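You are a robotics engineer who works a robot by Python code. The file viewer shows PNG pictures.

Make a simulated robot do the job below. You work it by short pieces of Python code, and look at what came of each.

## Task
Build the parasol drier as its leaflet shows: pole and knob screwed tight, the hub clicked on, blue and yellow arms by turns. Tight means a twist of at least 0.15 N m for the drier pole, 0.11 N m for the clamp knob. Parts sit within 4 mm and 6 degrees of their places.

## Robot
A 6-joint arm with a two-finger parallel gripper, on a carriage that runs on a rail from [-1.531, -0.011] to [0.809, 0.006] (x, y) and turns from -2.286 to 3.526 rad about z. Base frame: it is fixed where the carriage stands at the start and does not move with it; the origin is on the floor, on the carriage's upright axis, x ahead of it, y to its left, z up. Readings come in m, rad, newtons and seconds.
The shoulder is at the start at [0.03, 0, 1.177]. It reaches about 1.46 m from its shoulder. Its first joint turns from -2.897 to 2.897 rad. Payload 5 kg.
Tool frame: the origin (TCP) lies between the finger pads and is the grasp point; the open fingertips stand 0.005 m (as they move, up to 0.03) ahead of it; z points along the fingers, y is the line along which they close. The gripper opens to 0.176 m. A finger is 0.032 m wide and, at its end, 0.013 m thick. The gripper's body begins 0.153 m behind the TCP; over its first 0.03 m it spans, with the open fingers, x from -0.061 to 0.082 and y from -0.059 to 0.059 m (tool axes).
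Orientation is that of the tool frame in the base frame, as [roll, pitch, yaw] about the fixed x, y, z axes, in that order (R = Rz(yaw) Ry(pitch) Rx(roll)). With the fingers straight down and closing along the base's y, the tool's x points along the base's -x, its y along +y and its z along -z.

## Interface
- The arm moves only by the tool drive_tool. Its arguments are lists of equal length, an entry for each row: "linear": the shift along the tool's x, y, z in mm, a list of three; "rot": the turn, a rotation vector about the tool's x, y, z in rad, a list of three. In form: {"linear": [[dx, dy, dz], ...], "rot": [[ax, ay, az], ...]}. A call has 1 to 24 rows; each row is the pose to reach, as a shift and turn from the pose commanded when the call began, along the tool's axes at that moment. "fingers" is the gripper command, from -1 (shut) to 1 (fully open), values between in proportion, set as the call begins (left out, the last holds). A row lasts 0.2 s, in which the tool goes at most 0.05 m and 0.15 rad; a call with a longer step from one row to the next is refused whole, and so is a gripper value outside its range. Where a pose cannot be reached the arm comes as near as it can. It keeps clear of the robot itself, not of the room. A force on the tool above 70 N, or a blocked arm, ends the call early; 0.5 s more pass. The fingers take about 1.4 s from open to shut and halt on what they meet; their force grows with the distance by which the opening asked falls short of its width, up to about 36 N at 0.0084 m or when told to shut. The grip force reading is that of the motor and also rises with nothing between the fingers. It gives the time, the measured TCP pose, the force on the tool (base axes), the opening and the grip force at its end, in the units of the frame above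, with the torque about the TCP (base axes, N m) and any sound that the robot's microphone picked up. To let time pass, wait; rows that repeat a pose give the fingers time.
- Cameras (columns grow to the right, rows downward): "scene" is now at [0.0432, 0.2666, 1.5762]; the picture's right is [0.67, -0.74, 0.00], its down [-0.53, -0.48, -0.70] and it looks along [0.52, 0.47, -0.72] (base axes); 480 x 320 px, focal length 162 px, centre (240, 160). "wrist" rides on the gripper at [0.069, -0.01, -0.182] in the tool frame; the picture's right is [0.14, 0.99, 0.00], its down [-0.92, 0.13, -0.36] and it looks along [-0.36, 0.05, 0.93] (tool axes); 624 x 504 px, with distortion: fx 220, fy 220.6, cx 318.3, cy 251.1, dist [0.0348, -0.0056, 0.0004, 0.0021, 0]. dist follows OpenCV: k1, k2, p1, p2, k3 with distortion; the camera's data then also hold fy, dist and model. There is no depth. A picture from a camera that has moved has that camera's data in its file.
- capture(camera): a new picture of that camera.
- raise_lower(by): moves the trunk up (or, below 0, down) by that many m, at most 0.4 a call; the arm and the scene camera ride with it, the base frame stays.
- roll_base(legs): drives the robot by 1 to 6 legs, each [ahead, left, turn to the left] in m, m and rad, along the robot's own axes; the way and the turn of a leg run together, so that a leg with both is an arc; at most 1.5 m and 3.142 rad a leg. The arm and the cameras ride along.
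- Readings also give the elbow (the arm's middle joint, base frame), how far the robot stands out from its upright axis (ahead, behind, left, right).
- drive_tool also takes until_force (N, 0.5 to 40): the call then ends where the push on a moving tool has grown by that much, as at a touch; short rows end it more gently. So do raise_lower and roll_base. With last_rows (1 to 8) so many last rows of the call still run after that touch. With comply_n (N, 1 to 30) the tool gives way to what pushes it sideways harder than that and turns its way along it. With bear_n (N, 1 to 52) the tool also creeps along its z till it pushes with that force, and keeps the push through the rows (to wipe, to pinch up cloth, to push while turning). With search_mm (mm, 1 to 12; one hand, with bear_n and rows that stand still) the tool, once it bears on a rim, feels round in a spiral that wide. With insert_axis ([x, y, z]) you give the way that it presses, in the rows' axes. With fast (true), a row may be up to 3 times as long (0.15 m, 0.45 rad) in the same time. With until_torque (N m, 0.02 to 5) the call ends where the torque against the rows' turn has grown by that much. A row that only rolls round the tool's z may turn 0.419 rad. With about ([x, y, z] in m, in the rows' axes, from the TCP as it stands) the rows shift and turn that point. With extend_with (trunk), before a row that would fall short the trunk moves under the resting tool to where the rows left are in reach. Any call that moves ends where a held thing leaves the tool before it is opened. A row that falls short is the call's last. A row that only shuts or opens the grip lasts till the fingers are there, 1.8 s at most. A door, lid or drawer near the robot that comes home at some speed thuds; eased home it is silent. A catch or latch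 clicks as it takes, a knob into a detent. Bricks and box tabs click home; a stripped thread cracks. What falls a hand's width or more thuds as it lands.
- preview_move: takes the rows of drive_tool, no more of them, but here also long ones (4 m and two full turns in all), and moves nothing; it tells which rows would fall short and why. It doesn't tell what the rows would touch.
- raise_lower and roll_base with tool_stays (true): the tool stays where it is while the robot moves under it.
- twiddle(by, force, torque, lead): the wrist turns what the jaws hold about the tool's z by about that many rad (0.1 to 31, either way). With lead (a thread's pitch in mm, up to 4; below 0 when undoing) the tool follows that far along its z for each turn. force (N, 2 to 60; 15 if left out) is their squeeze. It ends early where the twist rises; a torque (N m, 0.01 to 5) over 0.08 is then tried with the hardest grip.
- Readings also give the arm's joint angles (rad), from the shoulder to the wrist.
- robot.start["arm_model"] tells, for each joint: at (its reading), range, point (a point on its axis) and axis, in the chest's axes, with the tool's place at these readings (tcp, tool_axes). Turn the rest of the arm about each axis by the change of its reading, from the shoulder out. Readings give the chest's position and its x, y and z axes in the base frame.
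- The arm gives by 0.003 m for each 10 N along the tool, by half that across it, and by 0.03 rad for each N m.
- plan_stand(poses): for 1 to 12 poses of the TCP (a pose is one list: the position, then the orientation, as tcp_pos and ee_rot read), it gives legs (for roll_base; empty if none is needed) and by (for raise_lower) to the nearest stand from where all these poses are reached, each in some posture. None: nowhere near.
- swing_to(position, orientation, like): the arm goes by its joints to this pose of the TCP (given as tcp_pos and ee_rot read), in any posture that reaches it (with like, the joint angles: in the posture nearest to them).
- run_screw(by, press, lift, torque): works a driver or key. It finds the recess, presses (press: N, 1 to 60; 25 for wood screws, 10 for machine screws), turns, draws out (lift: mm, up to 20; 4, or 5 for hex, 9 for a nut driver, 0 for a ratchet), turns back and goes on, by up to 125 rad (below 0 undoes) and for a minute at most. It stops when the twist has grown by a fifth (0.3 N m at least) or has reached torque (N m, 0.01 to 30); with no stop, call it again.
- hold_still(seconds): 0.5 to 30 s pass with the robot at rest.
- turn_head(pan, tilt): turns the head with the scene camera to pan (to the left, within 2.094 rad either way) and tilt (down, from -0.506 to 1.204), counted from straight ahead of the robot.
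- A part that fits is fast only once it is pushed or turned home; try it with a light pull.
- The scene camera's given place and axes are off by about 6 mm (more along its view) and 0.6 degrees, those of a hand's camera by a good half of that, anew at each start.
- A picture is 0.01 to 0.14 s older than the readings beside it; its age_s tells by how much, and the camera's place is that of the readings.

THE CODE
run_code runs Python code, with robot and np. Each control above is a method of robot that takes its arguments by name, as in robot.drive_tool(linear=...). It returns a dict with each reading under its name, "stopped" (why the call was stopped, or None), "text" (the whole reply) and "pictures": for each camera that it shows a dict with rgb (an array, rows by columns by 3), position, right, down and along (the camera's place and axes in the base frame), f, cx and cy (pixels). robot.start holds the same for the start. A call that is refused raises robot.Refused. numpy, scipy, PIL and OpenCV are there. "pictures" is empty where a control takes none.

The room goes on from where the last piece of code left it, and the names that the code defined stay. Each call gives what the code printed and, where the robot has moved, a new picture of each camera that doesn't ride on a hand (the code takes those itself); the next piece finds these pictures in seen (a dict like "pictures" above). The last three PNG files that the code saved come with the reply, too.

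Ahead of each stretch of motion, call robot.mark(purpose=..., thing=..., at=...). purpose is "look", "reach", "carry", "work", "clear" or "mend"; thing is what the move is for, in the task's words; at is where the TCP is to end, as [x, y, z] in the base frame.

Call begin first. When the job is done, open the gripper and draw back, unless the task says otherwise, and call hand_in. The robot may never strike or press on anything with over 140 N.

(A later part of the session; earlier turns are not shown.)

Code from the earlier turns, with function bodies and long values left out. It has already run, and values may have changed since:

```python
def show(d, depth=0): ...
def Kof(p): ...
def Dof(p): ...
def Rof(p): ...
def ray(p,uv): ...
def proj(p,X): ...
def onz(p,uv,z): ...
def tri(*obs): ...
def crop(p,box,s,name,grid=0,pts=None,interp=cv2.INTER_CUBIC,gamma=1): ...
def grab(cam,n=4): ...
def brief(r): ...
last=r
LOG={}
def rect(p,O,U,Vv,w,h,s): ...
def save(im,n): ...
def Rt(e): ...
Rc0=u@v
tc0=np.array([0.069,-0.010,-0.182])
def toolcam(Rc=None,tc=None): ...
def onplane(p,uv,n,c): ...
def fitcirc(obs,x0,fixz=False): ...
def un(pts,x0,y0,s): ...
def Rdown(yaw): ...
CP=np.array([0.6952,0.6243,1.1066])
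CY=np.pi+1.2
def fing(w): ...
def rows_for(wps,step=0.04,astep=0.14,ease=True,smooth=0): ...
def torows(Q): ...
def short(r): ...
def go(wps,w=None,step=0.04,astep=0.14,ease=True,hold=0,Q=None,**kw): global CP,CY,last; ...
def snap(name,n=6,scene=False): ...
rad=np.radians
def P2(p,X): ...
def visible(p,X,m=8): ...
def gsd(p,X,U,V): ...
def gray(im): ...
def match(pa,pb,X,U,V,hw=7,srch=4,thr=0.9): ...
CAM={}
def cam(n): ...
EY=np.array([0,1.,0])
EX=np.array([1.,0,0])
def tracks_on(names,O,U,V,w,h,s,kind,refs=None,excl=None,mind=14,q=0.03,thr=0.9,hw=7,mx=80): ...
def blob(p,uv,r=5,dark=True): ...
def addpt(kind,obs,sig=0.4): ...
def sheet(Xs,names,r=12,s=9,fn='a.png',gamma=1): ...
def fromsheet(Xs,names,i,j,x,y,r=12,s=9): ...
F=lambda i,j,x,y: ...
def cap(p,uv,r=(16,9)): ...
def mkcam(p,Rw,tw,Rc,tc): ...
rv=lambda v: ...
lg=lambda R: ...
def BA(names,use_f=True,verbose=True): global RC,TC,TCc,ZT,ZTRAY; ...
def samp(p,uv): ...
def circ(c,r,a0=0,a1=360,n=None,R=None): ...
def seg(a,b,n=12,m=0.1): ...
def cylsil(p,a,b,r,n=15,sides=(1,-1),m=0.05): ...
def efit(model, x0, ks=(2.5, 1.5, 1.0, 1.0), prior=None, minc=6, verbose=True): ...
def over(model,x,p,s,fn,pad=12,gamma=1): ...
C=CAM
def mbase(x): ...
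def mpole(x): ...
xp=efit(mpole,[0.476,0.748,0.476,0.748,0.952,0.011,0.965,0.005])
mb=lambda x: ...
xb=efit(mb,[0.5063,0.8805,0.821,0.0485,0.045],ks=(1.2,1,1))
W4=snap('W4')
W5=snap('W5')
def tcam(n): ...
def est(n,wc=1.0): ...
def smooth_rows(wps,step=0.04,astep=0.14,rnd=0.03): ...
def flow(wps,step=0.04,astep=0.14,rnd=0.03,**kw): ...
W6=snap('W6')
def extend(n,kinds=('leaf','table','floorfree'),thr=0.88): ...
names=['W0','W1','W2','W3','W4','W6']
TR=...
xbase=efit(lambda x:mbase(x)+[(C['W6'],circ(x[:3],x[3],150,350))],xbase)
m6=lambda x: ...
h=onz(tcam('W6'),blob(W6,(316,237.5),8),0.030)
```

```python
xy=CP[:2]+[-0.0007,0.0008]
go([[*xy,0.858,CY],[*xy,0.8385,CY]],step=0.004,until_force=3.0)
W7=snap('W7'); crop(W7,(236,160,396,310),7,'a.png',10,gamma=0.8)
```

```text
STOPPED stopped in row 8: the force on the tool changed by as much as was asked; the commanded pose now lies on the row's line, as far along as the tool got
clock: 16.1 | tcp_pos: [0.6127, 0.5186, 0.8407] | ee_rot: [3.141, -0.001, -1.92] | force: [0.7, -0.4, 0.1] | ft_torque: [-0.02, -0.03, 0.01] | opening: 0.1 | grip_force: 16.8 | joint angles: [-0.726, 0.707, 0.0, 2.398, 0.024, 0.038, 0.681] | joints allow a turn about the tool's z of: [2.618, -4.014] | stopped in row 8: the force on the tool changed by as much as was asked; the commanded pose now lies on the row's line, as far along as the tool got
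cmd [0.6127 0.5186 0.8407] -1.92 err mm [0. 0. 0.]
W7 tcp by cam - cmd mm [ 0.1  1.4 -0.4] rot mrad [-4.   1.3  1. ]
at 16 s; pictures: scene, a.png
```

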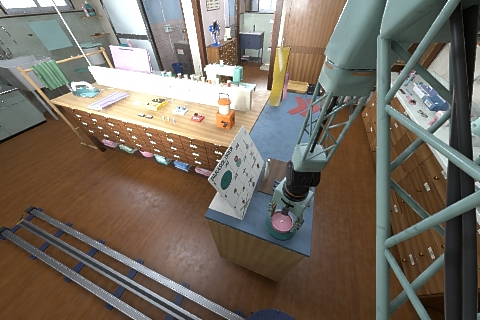

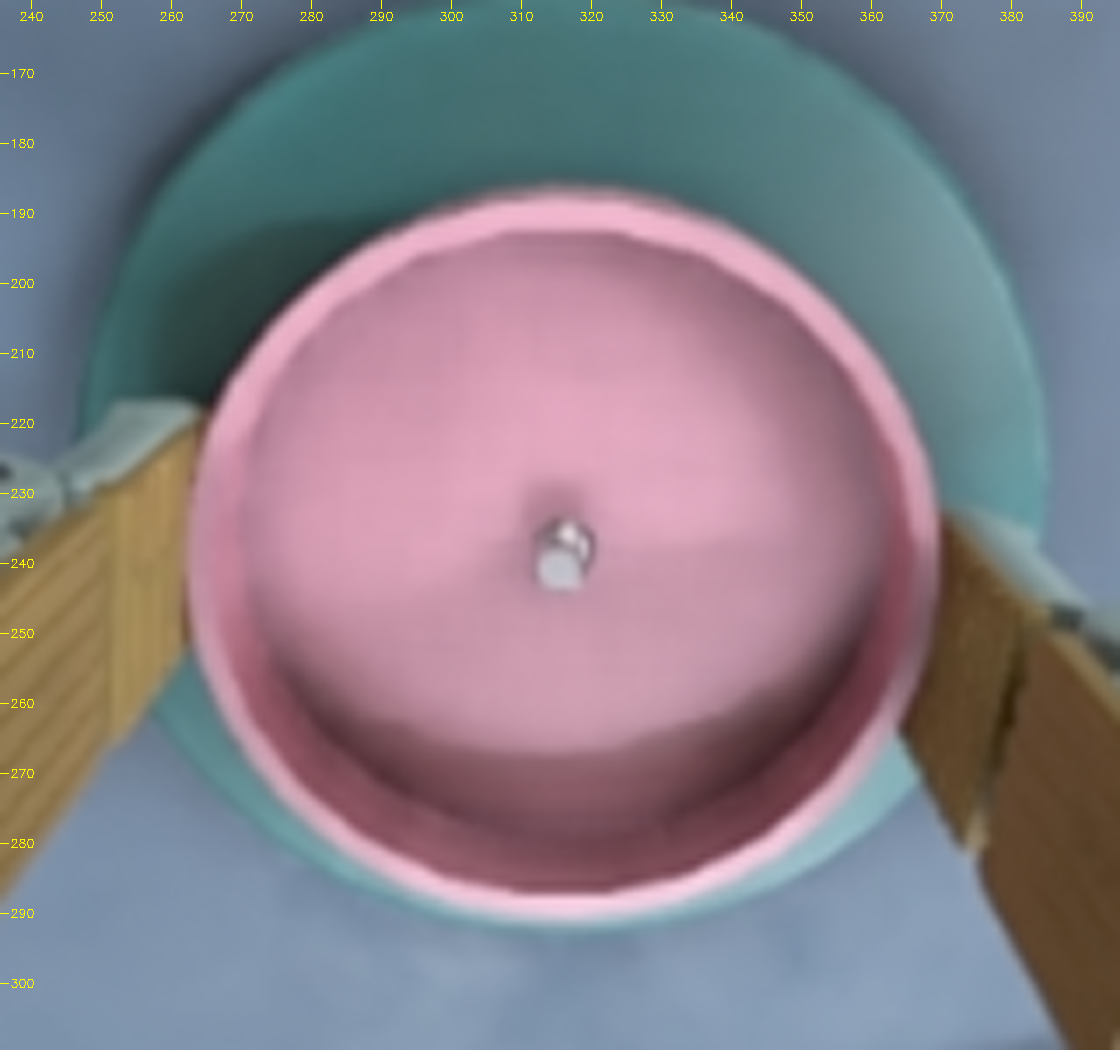

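```python
CP=np.array([*xy,0.8405]);CY=rad(250);W7['cp']=CP.copy()
def meas():
    p=robot.capture(camera='wrist')['pictures']['wrist']; R1=Rof(p)@Rc0.T
    return (p['position']-R1@tc0+np.array(last['tcp_pos']))/2
def go(wps,w=None,step=0.04,astep=0.14,ease=True,hold=0,Q=None,**kw):
    global CP,CY,last
    if Q is None: Q=rows_for(wps,step,astep,ease)
    Q=np.array(list(Q)+[Q[-1]]*hold)
    while len(Q):
        q,Q=Q[:24],Q[24:]
        lin,rot=torows(q)
        a=dict(linear=lin,rot=rot,**kw)
        if w is not None: a['fingers']=fing(w)
        last=robot.drive_tool(**a)
        if last['stopped']:
            import re
            m=re.search(r'row (\d+)',last['stopped']); k=int(m.group(1))-1 if m else len(q)-1
            P=np.vstack([np.r_[CP,CY],q]); Pd=np.array([np.interp(np.linspace(max(0,k-3),k+1,401),np.arange(len(P)),P[:,j]) for j in range(4)]).T
            d=np.linalg.norm(Pd[:,:3]-meas(),axis=1)**2+(0.3*((Pd[:,3]-last['ee_rot'][2]+np.pi)%(2*np.pi)-np.pi))**2
            CP=Pd[d.argmin(),:3].copy();CY=float(Pd[d.argmin(),3]); break
        CP=q[-1][:3].copy();CY=float(q[-1][3])
    short(last); print('cmd',CP,round((CY+np.pi)%(2*np.pi)-np.pi,4),'err mm',((np.array(last['tcp_pos'])-CP)*1000).round(1))
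    return last
robot.mark(purpose='clear',thing='pink basket',at=[0.61,0.525,0.91])
go([[*CP,CY]],w=0.116)
go([[CP[0],CP[1],0.885,CY]])
W8=snap('W8')
robot.mark(purpose='reach',thing='drier pole',at=[0.474,0.7484,0.945])
flow([[0.56,0.61,1.012,CY],[0.474,0.7478,1.015,CY],[0.474,0.7478,0.995,CY]],w=0.056)
W9=snap('W9'); crop(W9,(0,0,624,420),2.4,'a.png',50);crop(W8,(236,140,396,290),7,'b.png',10,gamma=0.8)
```

```text
clock: 16.6 | tcp_pos: [0.6127, 0.5186, 0.8406] | ee_rot: [3.141, -0.001, -1.92] | force: [-0.2, -0.3, 0.6] | mean force: [0.12, -0.05, 0.11] | ft_torque: [0.02, -0.03, -0.02] | opening: 0.1163 | grip_force: 0.1 | joint angles: [-0.726, 0.707, 0.0, 2.398, 0.024, 0.038, 0.681] | joints allow a turn about the tool's z of: [2.618, -4.014]
cmd [0.6121 0.5176 0.8405] -1.9199 err mm [0.6 1.  0.1]
clock: 17.6 | tcp_pos: [0.6115, 0.5177, 0.884] | ee_rot: [3.141, 0.0, -1.921] | force: [0.4, -0.2, 0.0] | ft_torque: [0.06, 0.0, 0.01] | opening: 0.1163 | grip_force: 0.1 | joint angles: [-0.726, 0.621, 0.0, 2.396, 0.007, 0.124, 0.698] | joints allow a turn about the tool's z of: [2.269, -3.665]
cmd [0.6121 0.5176 0.885 ] -1.9199 err mm [-0.6  0.1 -1. ]
W8 tcp by cam - cmd mm [ 0.7  0.2 -0.1] rot mrad [-0.1  2.7 -0.4]
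clock: 20.1 | tcp_pos: [0.4727, 0.7499, 0.9933] | ee_rot: [-3.136, -0.004, -1.919] | force: [0.9, -0.2, -0.3] | ft_torque: [0.05, 0.0, 0.03] | opening: 0.0561 | grip_force: 0.1 | joint angles: [-0.792, 0.684, 0.0, 1.744, 0.0, 0.723, 0.77] | joints allow a turn about the tool's z of: [2.094, -3.665]
cmd [0.474  0.7478 0.995 ] -1.9199 err mm [-1.3  2.1 -1.7]
W9 tcp by cam - cmd mm [-1.2  2.3 -1.6] rot mrad [-6.5 -3.1 -0.9]
at 20 s; pictures: scene, a.png, b.png
```

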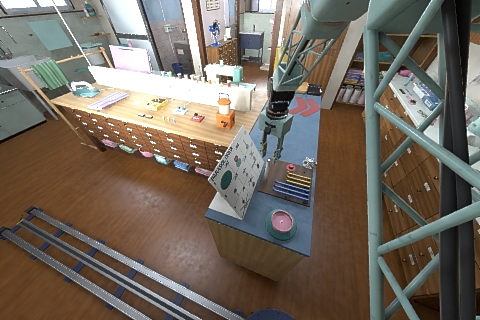

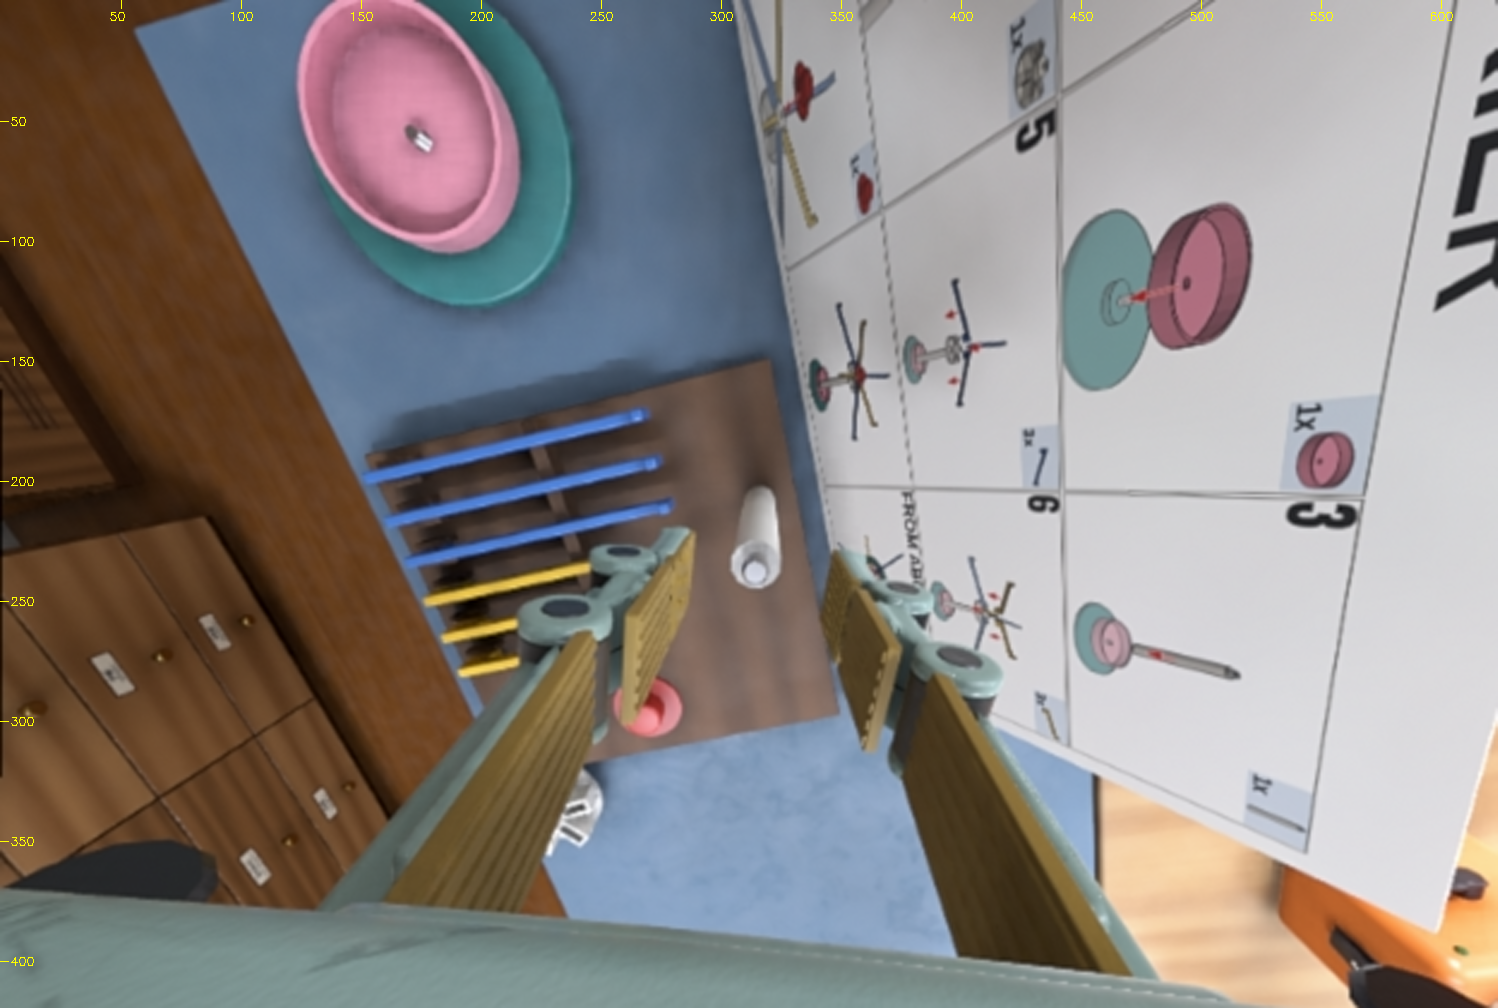

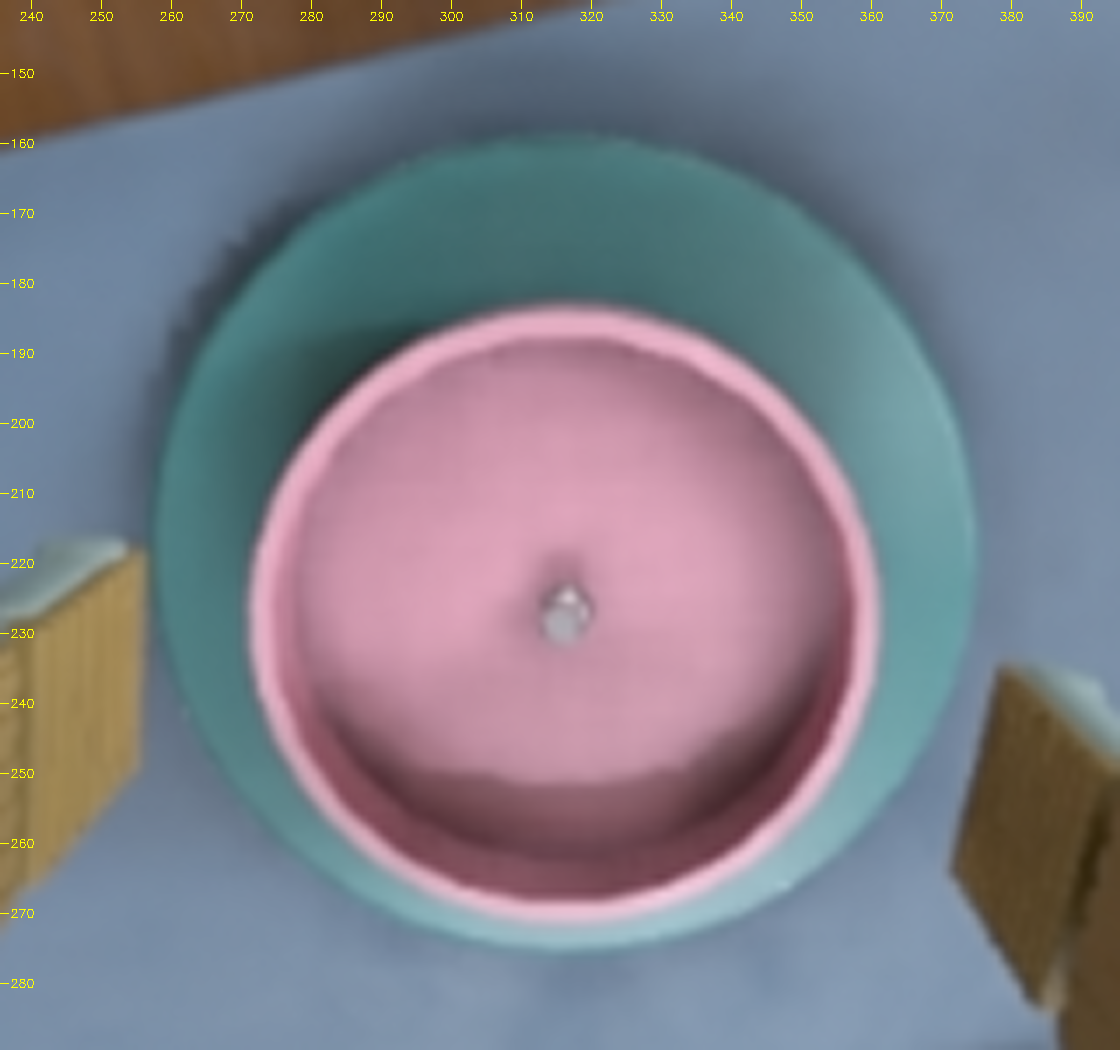

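```python
go([[0.4742,0.7476,0.945,CY]],step=0.02)
W10=snap('W10')
for n in ('W8','W9','W10'): est(n); extend(n)
names+=['W8','W9','W10']; BA(names)
def mpole2(x,ns=('W9','W10')):
    o=[]
    for n in ns:
        o+=[(C[n],s) for s in cylsil(C[n],[x[0],x[1],ZTRAY],[x[2],x[3],x[4]],x[5],20)]+[(C[n],circ([x[2],x[3],x[4]],x[5],-20,160)),(C[n],circ([x[0],x[1],ZTRAY],x[5],170,330,10)),(C[n],circ([x[2],x[3],x[6]],x[7],0,360,20))]
    return o
xp=efit(lambda x:mpole(x)+mpole2(x),xp)
c=C['W10']; print('top in tool',c['Rw'].T@(xp[2:5]-c['tw']),'bottom',c['Rw'].T@(np.r_[xp[:2],ZTRAY]-c['tw']))
over(mpole2,xp,C['W10'],10,'a.png',pad=30)
```

```text
clock: 21.2 | tcp_pos: [0.4758, 0.7497, 0.9441] | ee_rot: [-3.141, -0.002, -1.92] | force: [-0.6, 0.6, 0.0] | ft_torque: [-0.01, -0.03, 0.0] | opening: 0.0561 | grip_force: 0.1 | joint angles: [-0.789, 0.735, 0.0, 1.773, 0.002, 0.635, 0.766] | joints allow a turn about the tool's z of: [2.094, -3.665]
cmd [0.4742 0.7476 0.945 ] -1.9199 err mm [ 1.6  2.1 -0.9]
W10 tcp by cam - cmd mm [ 1.   1.6 -1.3] rot mrad [-0.9  1.1  0.2]
W8 matched 81
W9 matched 129
W10 matched 88
mount rot mrad [-2.   4.1  1.9] pos mm [-0.88  2.5   0.15] sd [0.65 0.7  0.59 0.38 0.16 3.49] G [ 0.7799  0.7911  0.0027 -0.0061  0.0003  0.0002  0.0007 -0.0003]
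track rms median 0.23634625473245663 n>2 0 288
W0 144 vs cam [ 0.8 -0.2 -0.5 -0.5  1.4 -1.2] vs tcp [ 0.2 -1.1 -0.9] [ 0.5 -0.7 -0.4] vs cmd [-0.6  0.3 -0.2] [ 1.1 -0.7 -1. ]
W1 231 vs cam [ 1.6 -0.6 -1.8  1.5  0.8  0.3] vs tcp [-0.2  0.9  1. ] [-0.4 -1.8 -0.7] vs cmd [0.  0.2 0.1] [ 0.2 -0.3 -0.1]
W2 208 vs cam [ 1.4 -0.3  1.8  0.4 -0.2  0.3] vs tcp [-0.3  0.2  0.3] [-0.8  0.2 -0. ] vs cmd [ 0.9  1.  -1.5] [-9.3 -3.1  0.7]
W3 86 vs cam [-0.8 -0.7  0.   0.2 -1.7 -0.2] vs tcp [-1.5 -0.1 -0.7] [-2.5 -0.9 -0.2] vs cmd [-0.6  0.3  0.5] [-7.9 -6.3 -1. ]
W4 37 vs cam [ 0.2  0.1 -1.1  0.3 -0.6 -0.5] vs tcp [0.8 0.4 0.8] [1.4 0.3 0.1] vs cmd [0.4 1.4 0.3] [-1.9 -1.5  0.3]
W6 69 vs cam [-0.6  0.5 -0.6 -0.6 -0.5 -0.4] vs tcp [-0.6 -0.9 -0.2] [-0.8  0.9 -0.7] vs cmd [ 1.3  0.  -0.5] [-4.2  0.4 -0.8]
W8 81 vs cam [ 0.2 -1.4 -0.1 -0.1  0.3 -0.3] vs tcp [1.2 0.5 0.5] [-0.1  0.8  0.7] vs cmd [ 0.6  0.6 -0.5] [ 0.1  1.4 -0.5]
W9 129 vs cam [ 0.1  0.4  1.7 -0.2  0.1  0.6] vs tcp [-0.   0.2  0.7] [-0.8  1.2 -0.1] vs cmd [-1.3  2.3 -1. ] [-6.5 -2.7  0.8]
W10 88 vs cam [-0.6 -0.   0.2 -0.1  0.1  0.1] vs tcp [-0.7 -0.4 -0.2] [0.6 0.9 0.6] vs cmd [ 0.9  1.7 -1.1] [-1.4  1.1  0.4]
[[ 0.0177  0.1041 -0.044 ]
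 [ 0.0172  0.1058 -0.0928]
 [ 0.0168  0.0825 -0.026 ]
 [ 0.0181  0.0818 -0.0788]
 [ 0.0158  0.0879  0.0028]
 [ 0.016   0.065   0.019 ]
 [ 0.016   0.0895 -0.0379]
 [ 0.0154  0.0903 -0.0882]
 [ 0.0158  0.0676 -0.0723]]
[0.4741 0.7486 0.4742 0.7486 0.9524 0.011  0.9638 0.0045] n 559 / 640 mad 0.2
top in tool [ 0.001   0.0006 -0.0085] bottom [0.0007 0.0006 0.1527]
at 21 s; pictures: scene, a.png
```

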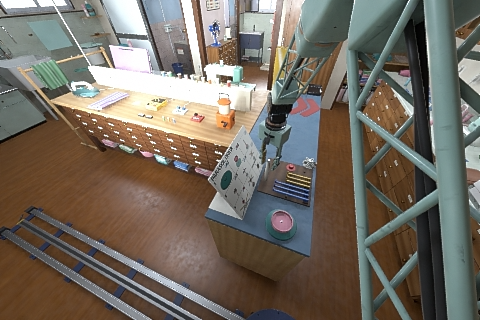

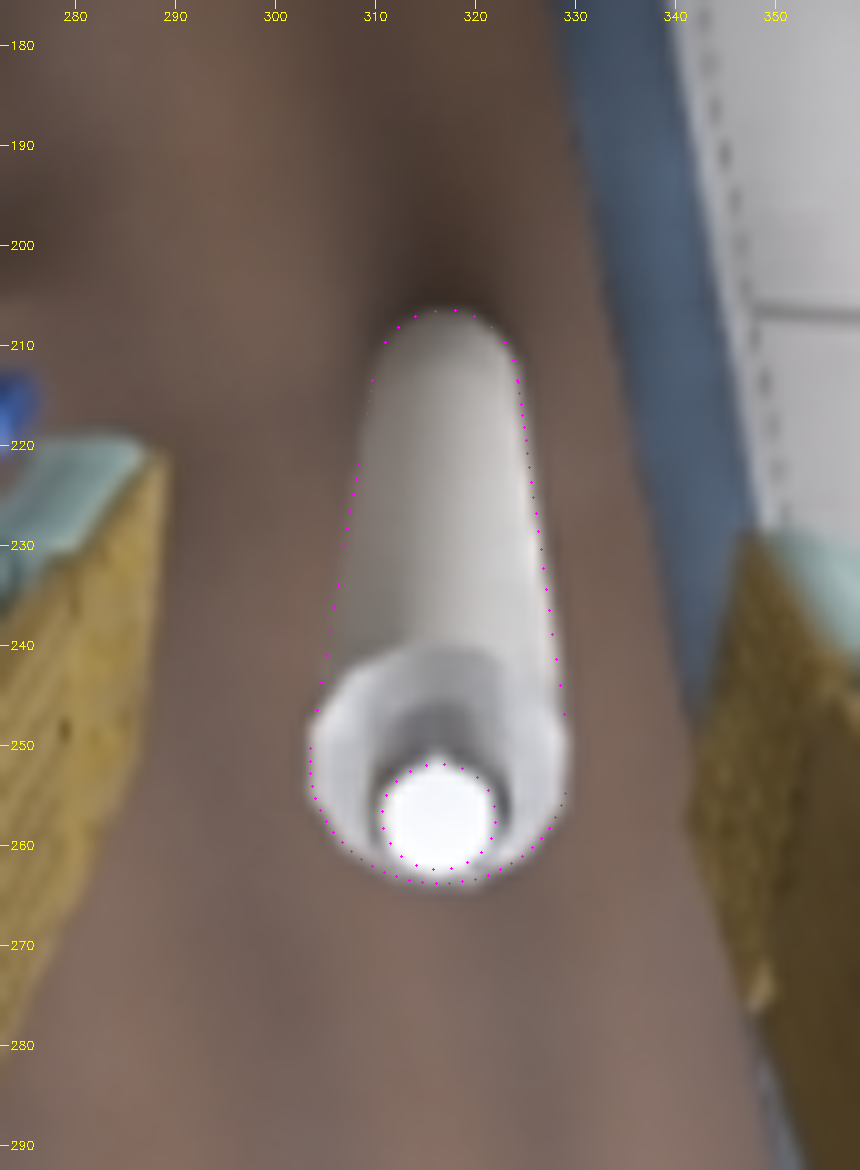

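```python
d=Rdown(CY)@np.array([0.0009,0.0006,0])
go([[*(CP+d),CY]],w=0.0125,hold=3)
if last['grip_force']<20: go([[*CP,CY]],w=0.0125)
W11=snap('W11')
def poletool(n,x0):
    c=tcam(n)
    m=lambda x:[(c,s) for s in cylsil(c,[x[0],x[1],0.1527],[x[2],x[3],-0.0085],0.011,25)]+[(c,circ([x[2],x[3],-0.0085],0.011,100,260)),(c,circ([x[0],x[1],0.1527],0.011,-75,75,12)),(c,circ([x[2],x[3],-0.0199],0.0045,0,360,20))]
    x=efit(m,x0); return x,m,c
x,m,c=poletool('W11',[0,0,0,0])
assert last['grip_force']>20
robot.mark(purpose='carry',thing='drier pole',at=[0.6129,0.5171,0.97])
go([[CP[0],CP[1],0.968,CY]],step=0.015)
flow([[CP[0],CP[1],1.025,CY],[0.6123,0.5165,1.02,CY],[0.6123,0.5165,0.985,CY]],step=0.035)
W12=snap('W12'); x,m,c=poletool('W12',x); over(m,x,c,8,'a.png',pad=45)
```

```text
clock: 22.1 | tcp_pos: [0.4742, 0.7483, 0.9448] | ee_rot: [-3.141, 0.0, -1.918] | force: [0.3, 0.8, -0.7] | mean force: [-0.26, -0.23, -0.37] | ft_torque: [-0.03, 0.01, -0.01] | opening: 0.022 | grip_force: 28.9 | joint angles: [-0.791, 0.735, 0.0, 1.773, 0.002, 0.634, 0.766] | joints allow a turn about the tool's z of: [2.094, -3.665]
cmd [0.4733 0.747  0.945 ] -1.9199 err mm [ 0.9  1.3 -0.2]
W11 tcp by cam - cmd mm [ 0.   2.  -0.4] rot mrad [-1.3  2.4  1.7]
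[-0.0005 -0.0006  0.0001  0.0002] n 99 / 108 mad 0.1
clock: 23.1 | tcp_pos: [0.4737, 0.7479, 0.9676] | ee_rot: [-3.141, 0.0, -1.918] | force: [0.8, -0.4, -1.3] | ft_torque: [0.02, -0.03, 0.02] | opening: 0.022 | grip_force: 29.5 | joint angles: [-0.792, 0.707, 0.0, 1.766, 0.0, 0.67, 0.77] | joints allow a turn about the tool's z of: [2.094, -3.665]
cmd [0.4733 0.747  0.968 ] -1.9199 err mm [ 0.4  0.9 -0.4]
clock: 25.8 | tcp_pos: [0.6124, 0.5158, 0.9843] | ee_rot: [-3.139, -0.002, -1.918] | force: [-0.6, -0.3, 0.5] | ft_torque: [0.04, 0.04, 0.03] | opening: 0.022 | grip_force: 28.6 | joint angles: [-0.73, 0.44, 0.0, 2.361, -0.002, 0.342, 0.707] | joints allow a turn about the tool's z of: [2.269, -3.665]
cmd [0.6123 0.5165 0.985 ] -1.9199 err mm [ 0.1 -0.7 -0.7]
W12 tcp by cam - cmd mm [0.2 0.7 0. ] rot mrad [-1.6 -1.   1.4]
[-0.001  -0.0002  0.0001  0.0002] n 93 / 108 mad 0.18
at 26 s; pictures: scene, a.png
```

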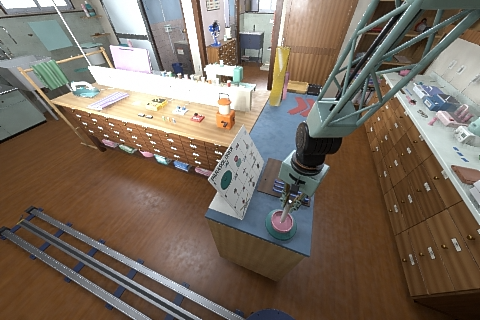

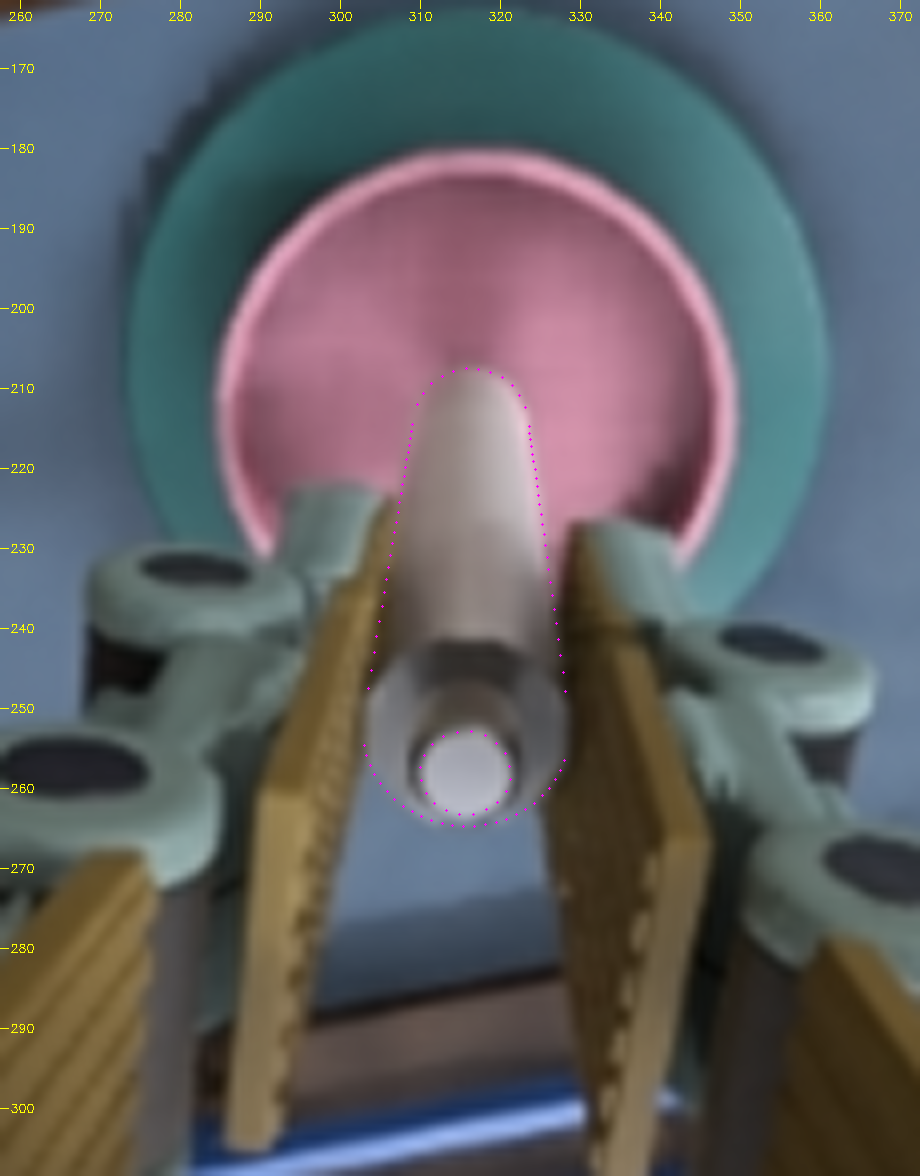

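```python
est('W12');extend('W12');names+=['W12'];BA(names,verbose=False)
est('W7')
for n in ('W6','W7','W8','W12'):
    print(n,end=' '); xx=efit(lambda x:[(C[n],circ([x[0],x[1],0.7926],x[2],150,350,60))]+([(C[n],circ([x[0],x[1],0.7926],x[2],10,130,40))] if n in('W7','W8') else []),[0.6129,0.5171,0.0737],prior=[1,1,0.0002])
    if n in('W7','W8'): print('  stud',end=' '); efit(lambda x:[(C[n],circ([x[0],x[1],0.8195],x[2],0,360,24))],[xx[0],xx[1],0.003],ks=(1.2,1,1))
    if n!='W6': print('  basket',end=' '); efit(lambda x:[(C[n],circ([x[0],x[1],0.829],r,135,365,50)) for r in x[2:]],[xx[0],xx[1],0.0502,0.0464],ks=(1.2,1,1))
c=C['W12']; print('foot',c['tw']+c['Rw']@np.array([x[0],x[1],0.1527]),'tcp',c['tw'])
```

```text
W12 matched 136
mount rot mrad [-2.   4.3  1.9] pos mm [-0.88  2.5   0.18] sd [0.64 0.68 0.58 0.37 0.15 3.49] G [ 0.78    0.7912  0.0028 -0.0064  0.0002  0.0002  0.0006 -0.0003]
track rms median 0.24433039549565574 n>2 0 288
W6 [0.6122 0.5164 0.0735] n 54 / 60 mad 0.3
W7 [0.6128 0.5173 0.0746] n 73 / 100 mad 0.24
  stud [0.6128 0.5176 0.0028] n 22 / 24 mad 0.1
  basket [0.6121 0.5173 0.0498 0.0462] n 95 / 100 mad 0.12
W8 [0.6122 0.5168 0.0739] n 96 / 100 mad 0.2
  stud [0.6116 0.5168 0.0036] n 20 / 24 mad 0.1
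  basket [0.6123 0.5169 0.0499 0.0463] n 99 / 100 mad 0.1
W12 [0.6122 0.5167 0.0737] n 60 / 60 mad 0.11
  basket [0.6123 0.5169 0.05   0.0462] n 100 / 100 mad 0.09
foot [0.6132 0.5165 0.8315] tcp [0.6125 0.5162 0.9842]
at 26 s; pictures: none, as the robot has not moved
```

```python
xy=CP[:2]+[-0.0007,0.0002]
go([[*xy,0.978,CY],[*xy,0.960,CY]],step=0.003,until_force=4.0)
W13=snap('W13'); x,m,c=poletool('W13',x); over(m,x,c,8,'a.png',pad=45)
def basecheck(n):
    c=est(n)
    xx=efit(lambda x:[(c,circ([x[0],x[1],x[2]],0.0737,150,350,60))]+[(c,circ([x[0],x[1],x[2]+0.0364],r,135,365,50)) for r in (0.05,0.0462)],[0.6123,0.5168,0.7926])
    return c,xx
c,xx=basecheck('W13'); print('foot',c['tw']+c['Rw']@np.array([x[0],x[1],0.1527]),'tcp',c['tw'])
```

```text
clock: 28.0 | tcp_pos: [0.6131, 0.5178, 0.9667] | ee_rot: [-3.141, 0.0, -1.918] | force: [4.5, -0.3, 0.0] | ft_torque: [0.05, -0.41, -0.01] | opening: 0.022 | grip_force: 29.9 | joint angles: [-0.73, 0.469, 0.0, 2.372, -0.003, 0.3, 0.709] | joints allow a turn about the tool's z of: [2.269, -3.665] | stopped in row 9: the force on the tool changed by as much as was asked; the commanded pose now lies on the row's line, as far along as the tool got
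cmd [0.6116 0.5167 0.9668] -1.9199 err mm [ 1.5  1.1 -0.1]
W13 tcp by cam - cmd mm [ 1.  -1.1  0.1] rot mrad [-0.8 -0.2 -0.4]
[-0.0005 -0.0002  0.0002  0.    ] n 94 / 108 mad 0.22
[0.6123 0.5164 0.793 ] n 159 / 160 mad 0.1
foot [0.6128 0.517  0.8141] tcp [0.6124 0.5167 0.9668]
at 28 s; pictures: scene, a.png
```

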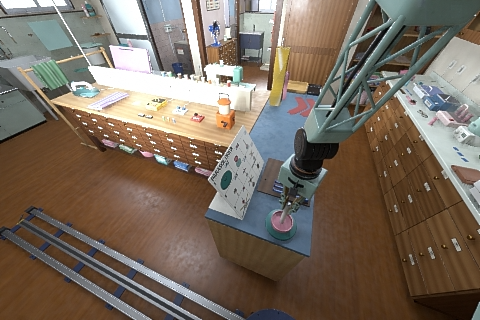

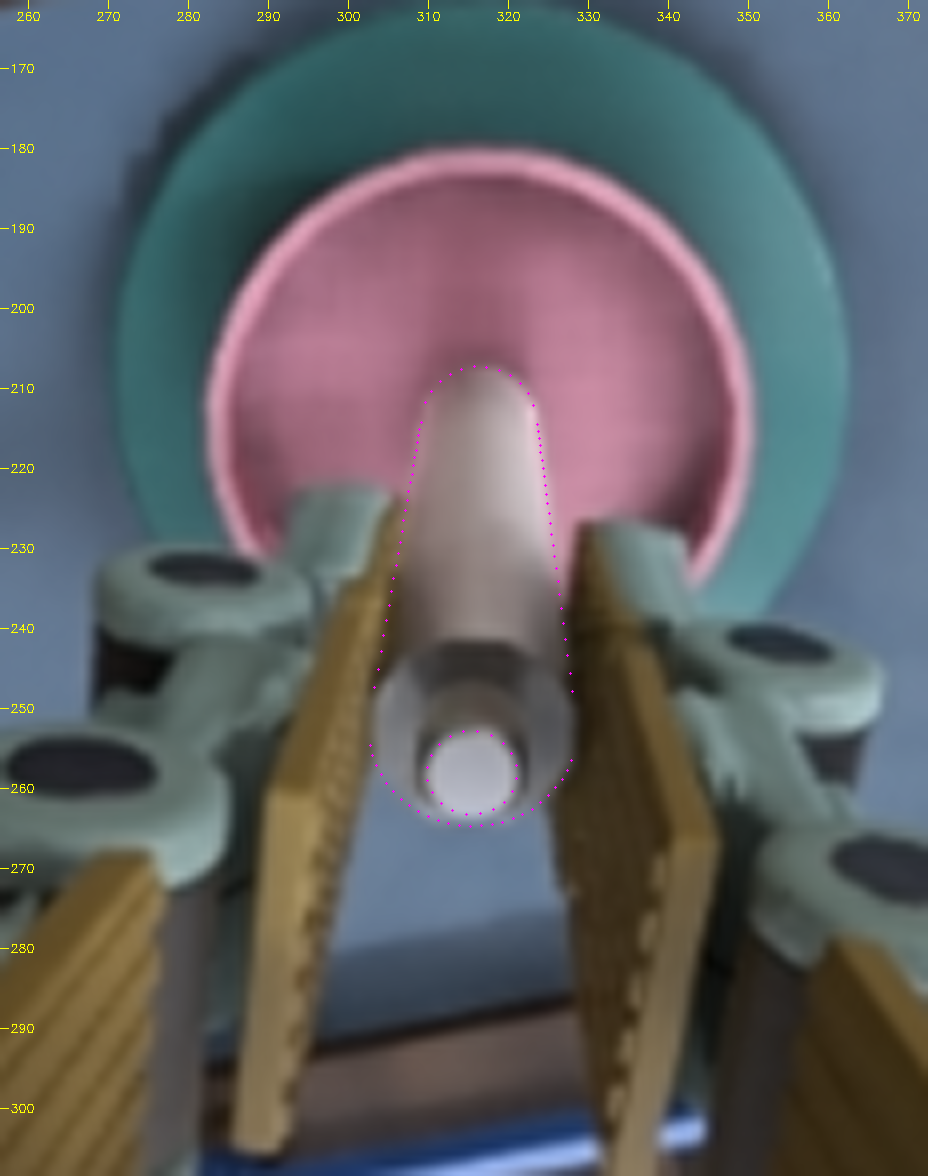

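```python
robot.mark(purpose='work',thing='drier pole',at=[0.6123,0.5167,0.962])
Q=[[0.6122,0.5166,CP[2],CY-a] for a in (0.05,0.19,0.45,0.75,1.05,1.35,1.65,1.9)]
go(None,Q=Q,bear_n=4.0,until_torque=0.15,hold=0)
CP[2]=meas()[2]
W14=snap('W14'); x,m,c=poletool('W14',x); over(m,x,c,8,'a.png',pad=45)
def basecheck(n):
    c=est(n); a=np.degrees(LOG[n]['rot'][2])
    xx=efit(lambda x:[(c,circ([x[0],x[1],x[2]],0.0737,a-100,a+100,60))]+[(c,circ([x[0],x[1],x[2]+0.0364],r,a-115,a+115,50)) for r in (0.05,0.0462)],[0.6123,0.5168,0.7926])
    return c,xx
c,xx=basecheck('W14'); print('foot',c['tw']+c['Rw']@np.array([x[0],x[1],0.1527]),'tcp',c['tw'])
```

```text
clock: 30.4 | tcp_pos: [0.6133, 0.5175, 0.9663] | ee_rot: [3.142, 0.002, 2.466] | force: [-0.9, -1.0, 2.9] | ft_torque: [-0.16, 0.27, 0.01] | opening: 0.022 | grip_force: 29.3 | joint angles: [-0.73, 0.471, 0.0, 2.372, -0.005, 0.302, 2.609] | joints allow a turn about the tool's z of: [0.349, -5.585]
cmd [0.6122 0.5166 0.9668] 2.4633 err mm [ 1.1  0.9 -0.5]
W14 tcp by cam - cmd mm [ 0.7  0.4 -0. ] rot mrad [-0.1 -1.9  3.3]
[-0.0001 -0.0002  0.0001 -0.0002] n 96 / 108 mad 0.17
[0.6119 0.5173 0.7931] n 159 / 160 mad 0.1
foot [0.613  0.5167 0.8136] tcp [0.6128 0.517  0.9663]
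at 30 s; pictures: scene, a.png
```

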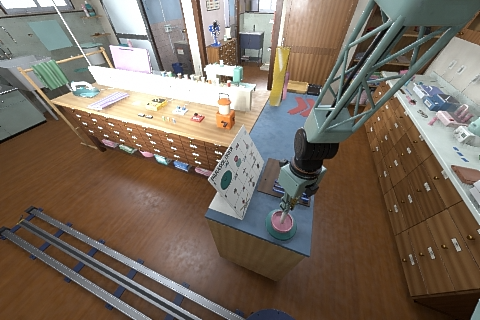

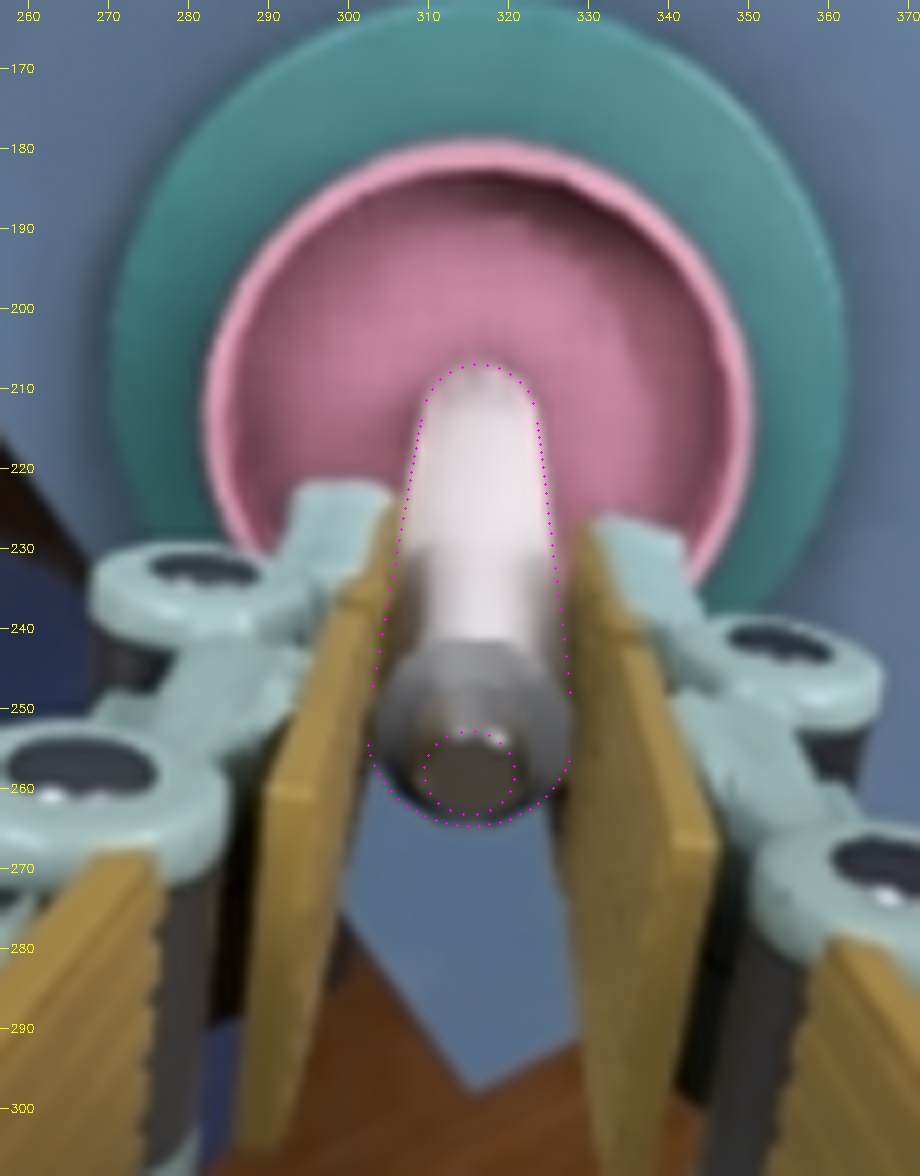

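```python
last=robot.twiddle(by=25.0,force=15,torque=0.22,lead=1.0); short(last)
def resync():
    global CP,CY
    q=last['joint angles']; y=np.pi+1.2-q[0]-q[6]-q[4]; CY=y+(last['ee_rot'][2]-y+np.pi)%(2*np.pi)-np.pi
    CP[2]=meas()[2]; print('resync',CP,np.degrees(CY),meas())
resync()
W15=snap('W15',scene=True); x,m,c=poletool('W15',x); over(m,x,c,8,'a.png',pad=45)
c,xx=basecheck('W15')
```

```text
clock: 86.6 | tcp_pos: [0.6117, 0.5162, 0.9614] | ee_rot: [-3.14, 0.005, 2.438] | force: [0.2, 0.7, 0.1] | mean force: [0.36, -0.29, -0.17] | ft_torque: [-0.03, -0.01, -0.03] | opening: 0.0322 | grip_force: 0.1 | joint angles: [-0.73, 0.483, 0.0, 2.368, -0.002, 0.297, 2.634] | fingers rolled: 21.991 | strokes: 8
resync [0.6122 0.5166 0.9612] 139.68711045289473 [0.6123 0.5168 0.9612]
W15 tcp by cam - cmd mm [ 0.7  0.8 -0.2] rot mrad [-4.7 -3.2  0.6]
[-0.001  -0.0004 -0.0016 -0.0005] n 91 / 108 mad 0.11
[0.612  0.516  0.7941] n 155 / 160 mad 0.1
at 87 s; pictures: scene, a.png
```

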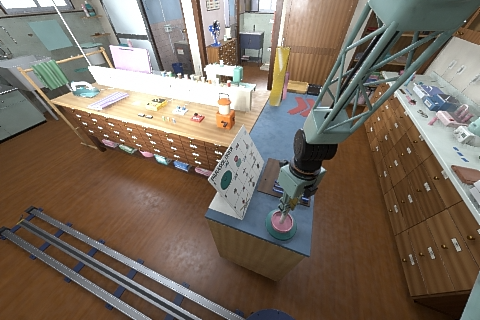

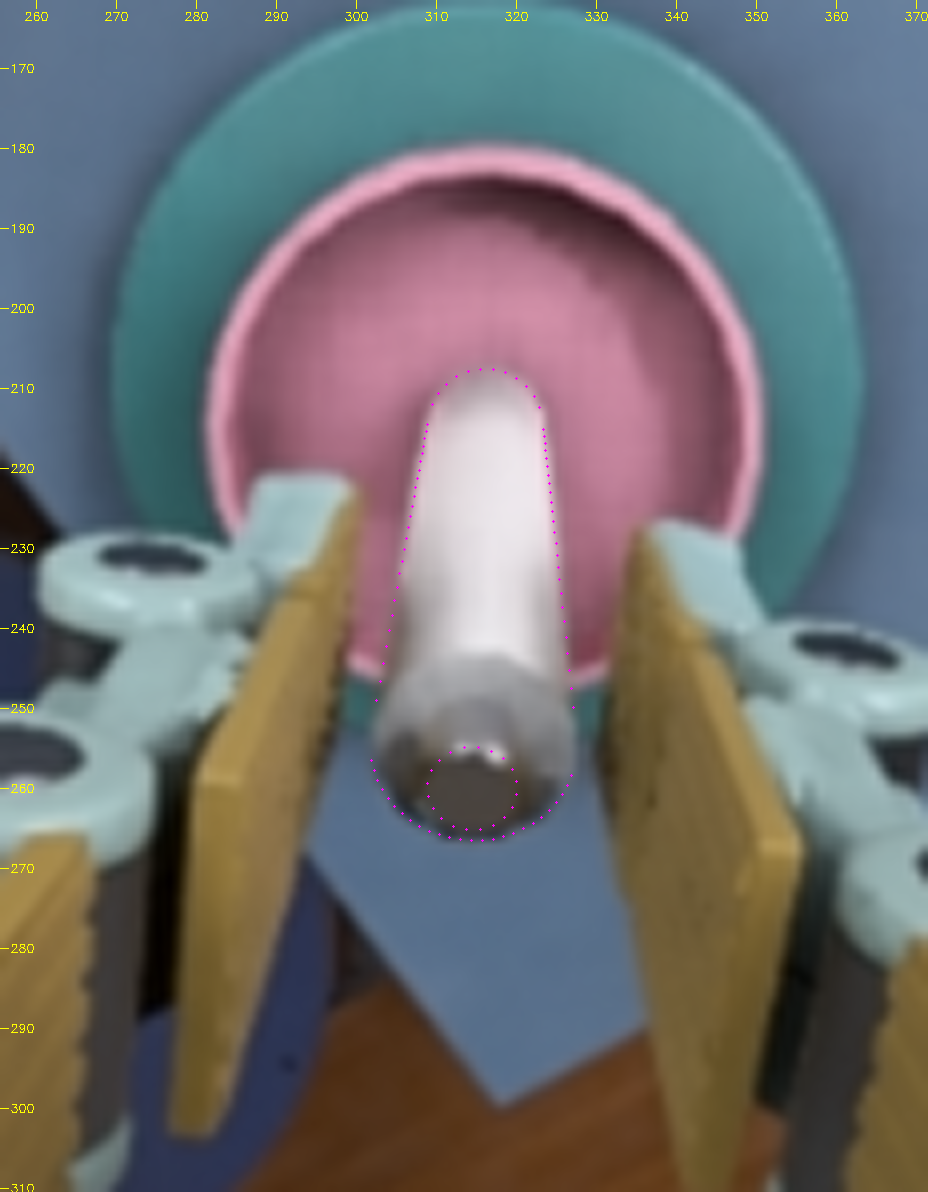

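```python
print(last['text'],last['stopped'])
last=robot.twiddle(by=13.0,force=15,torque=0.22,lead=1.0); short(last); print(last['stopped'])
resync()
W16=snap('W16',scene=True); x,m,c=poletool('W16',x); over(m,x,c,8,'a.png',pad=45)
c,xx=basecheck('W16')
```

```text
clock: 86.6
tcp_pos: [0.6117, 0.5162, 0.9614]
ee_rot: [-3.14, 0.005, 2.438]
force: [0.2, 0.7, 0.1]
mean force: [0.36, -0.29, -0.17]
ft_torque: [-0.03, -0.01, -0.03]
opening: 0.0322
grip_force: 0.1
joint angles: [-0.73, 0.483, 0.0, 2.368, -0.002, 0.297, 2.634]
elbow: [0.6756, 0.3571, 1.7348]
trunk travel left (down, up): [-0.144, 0.206]
robot x, y, heading: [0.7831, 0.0039, 1.2]
stands out: [0.487, 1.063, 2.415, 0.287]
chest position: [0.7822, 0.0056, 1.1771]
chest axes: [[0.3619, 0.9322, 0.0], [-0.9322, 0.3619, 0.0], [0.0, 0.0, 1.0]]
head pan, tilt: [0.73, 0.798]
fingers rolled: 21.991
strokes: 8 None
clock: 100.0 | tcp_pos: [0.6134, 0.5178, 0.9593] | ee_rot: [-3.137, -0.003, -2.129] | force: [-0.3, -0.6, 0.5] | mean force: [0.15, 0.14, -0.03] | ft_torque: [0.04, -0.01, 0.0] | opening: 0.0322 | grip_force: 0.1 | joint angles: [-0.728, 0.483, 0.0, 2.372, 0.003, 0.291, 0.915] | fingers rolled: 1.449 | strokes: 3 | stopped: the twist at the wrist rose to the torque asked for
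the twist at the wrist rose to the torque asked for
resync [0.6122 0.5166 0.9596] 238.01728541664775 [0.613  0.5174 0.9596]
W16 tcp by cam - cmd mm [0.5 0.3 0.3] rot mrad [-6.  -2.1 -0.7]
[-0.002   0.0007 -0.0011 -0.0001] n 101 / 108 mad 0.11
[0.6128 0.5172 0.7927] n 155 / 160 mad 0.1
at 100 s; pictures: scene, a.png
```

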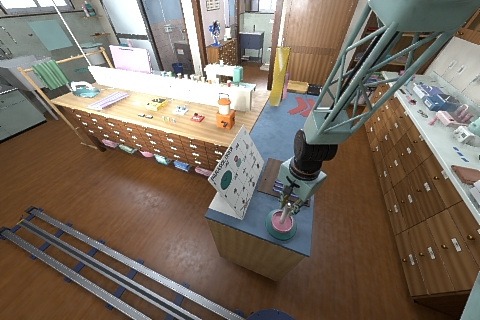

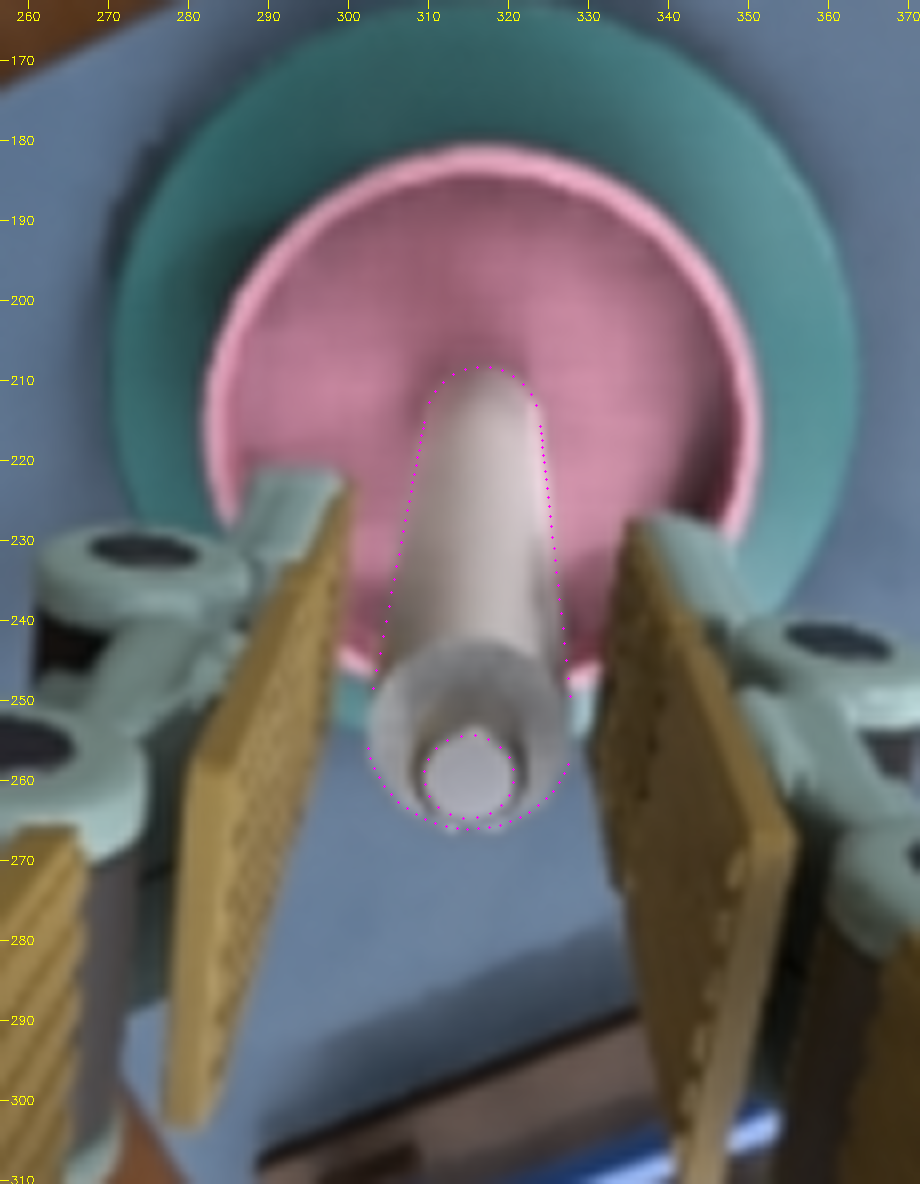

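```python
a2=un([(215,962),(320,1005),(325,1100),(125,1015),(222,1090),(222,1122),(183,917),(243,912),(347,962),(375,1003),(383,1100),(360,1140),(65,1020),(88,977),(80,1115),(113,1157),(208,1192),(270,1190)],280,180,8)
a3=un([(328,938),(505,970),(563,1105),(230,1030),(365,1135),(338,1205),(260,880),(343,862),(532,903),(597,952),(653,1092),(640,1158),(130,1053),(146,982),(205,1178),(272,1230),(447,1266),(524,1248)],195,240,9)
HP=[]
for nm,u,v in zip('A B C F col stud A1 A2 B1 B2 C1 C2 F1 F2 E1 E2 D1 D2'.split(),a2,a3):
    X,e=tri((C['W2'],u),(C['W3'],v)); HP.append(X); print(nm,X,e)
HP=np.array(HP); print(HP[6:].mean(0),np.linalg.svd(HP[6:]-HP[6:].mean(0))[2][2])
sheet([np.array([0.705,0.962,0.81])],['W0','W1'],r=30,s=10,fn='a.png',gamma=1.5)
```

```text
A [0.6968 0.9416 0.8188] [array([0. , 0.1]), array([-0. , -0.1])]
B [0.6796 0.9629 0.8192] [array([-0.1, -0.2]), array([0.1, 0.3])]
C [0.6912 0.9883 0.8187] [array([-0. , -0.1]), array([0.1, 0.1])]
F [0.7245 0.9464 0.8161] [array([0. , 0.1]), array([-0. , -0.1])]
col [0.7079 0.9669 0.8303] [array([-0. , -0.1]), array([0. , 0.1])]
stud [0.7072 0.967  0.8425] [array([-0., -0.]), array([0., 0.])]
A1 [0.6982 0.928  0.8176] [array([0. , 0.1]), array([-0. , -0.1])]
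A2 [0.6843 0.9324 0.8193] [array([0. , 0.1]), array([-0.1, -0.2])]
B1 [0.669  0.9566 0.8172] [array([-0., -0.]), array([0. , 0.1])]
B2 [0.6683 0.9703 0.8163] [array([-0. , -0.1]), array([0.1, 0.2])]
C1 [0.6786 0.9954 0.818 ] [array([-0. , -0.1]), array([0. , 0.1])]
C2 [0.6891 1.0038 0.8182] [array([0. , 0.1]), array([-0.1, -0.2])]
F1 [0.7366 0.9389 0.8194] [array([-0., -0.]), array([0., 0.])]
F2 [0.7263 0.9316 0.8178] [array([-0. , -0.1]), array([0. , 0.2])]
E1 [0.7474 0.9649 0.8185] [array([-0. , -0.1]), array([0.1, 0.2])]
E2 [0.7458 0.9788 0.8195] [array([-0. , -0.2]), array([0.1, 0.2])]
D1 [0.7313 1.0024 0.8166] [array([0.1, 0.4]), array([-0.2, -0.6])]
D2 [0.7154 1.0057 0.8199] [array([0. , 0.1]), array([-0. , -0.1])]
[0.7075 0.9674 0.8182] [-0.0166  0.0014  0.9999]
at 100 s; pictures: a.png
```

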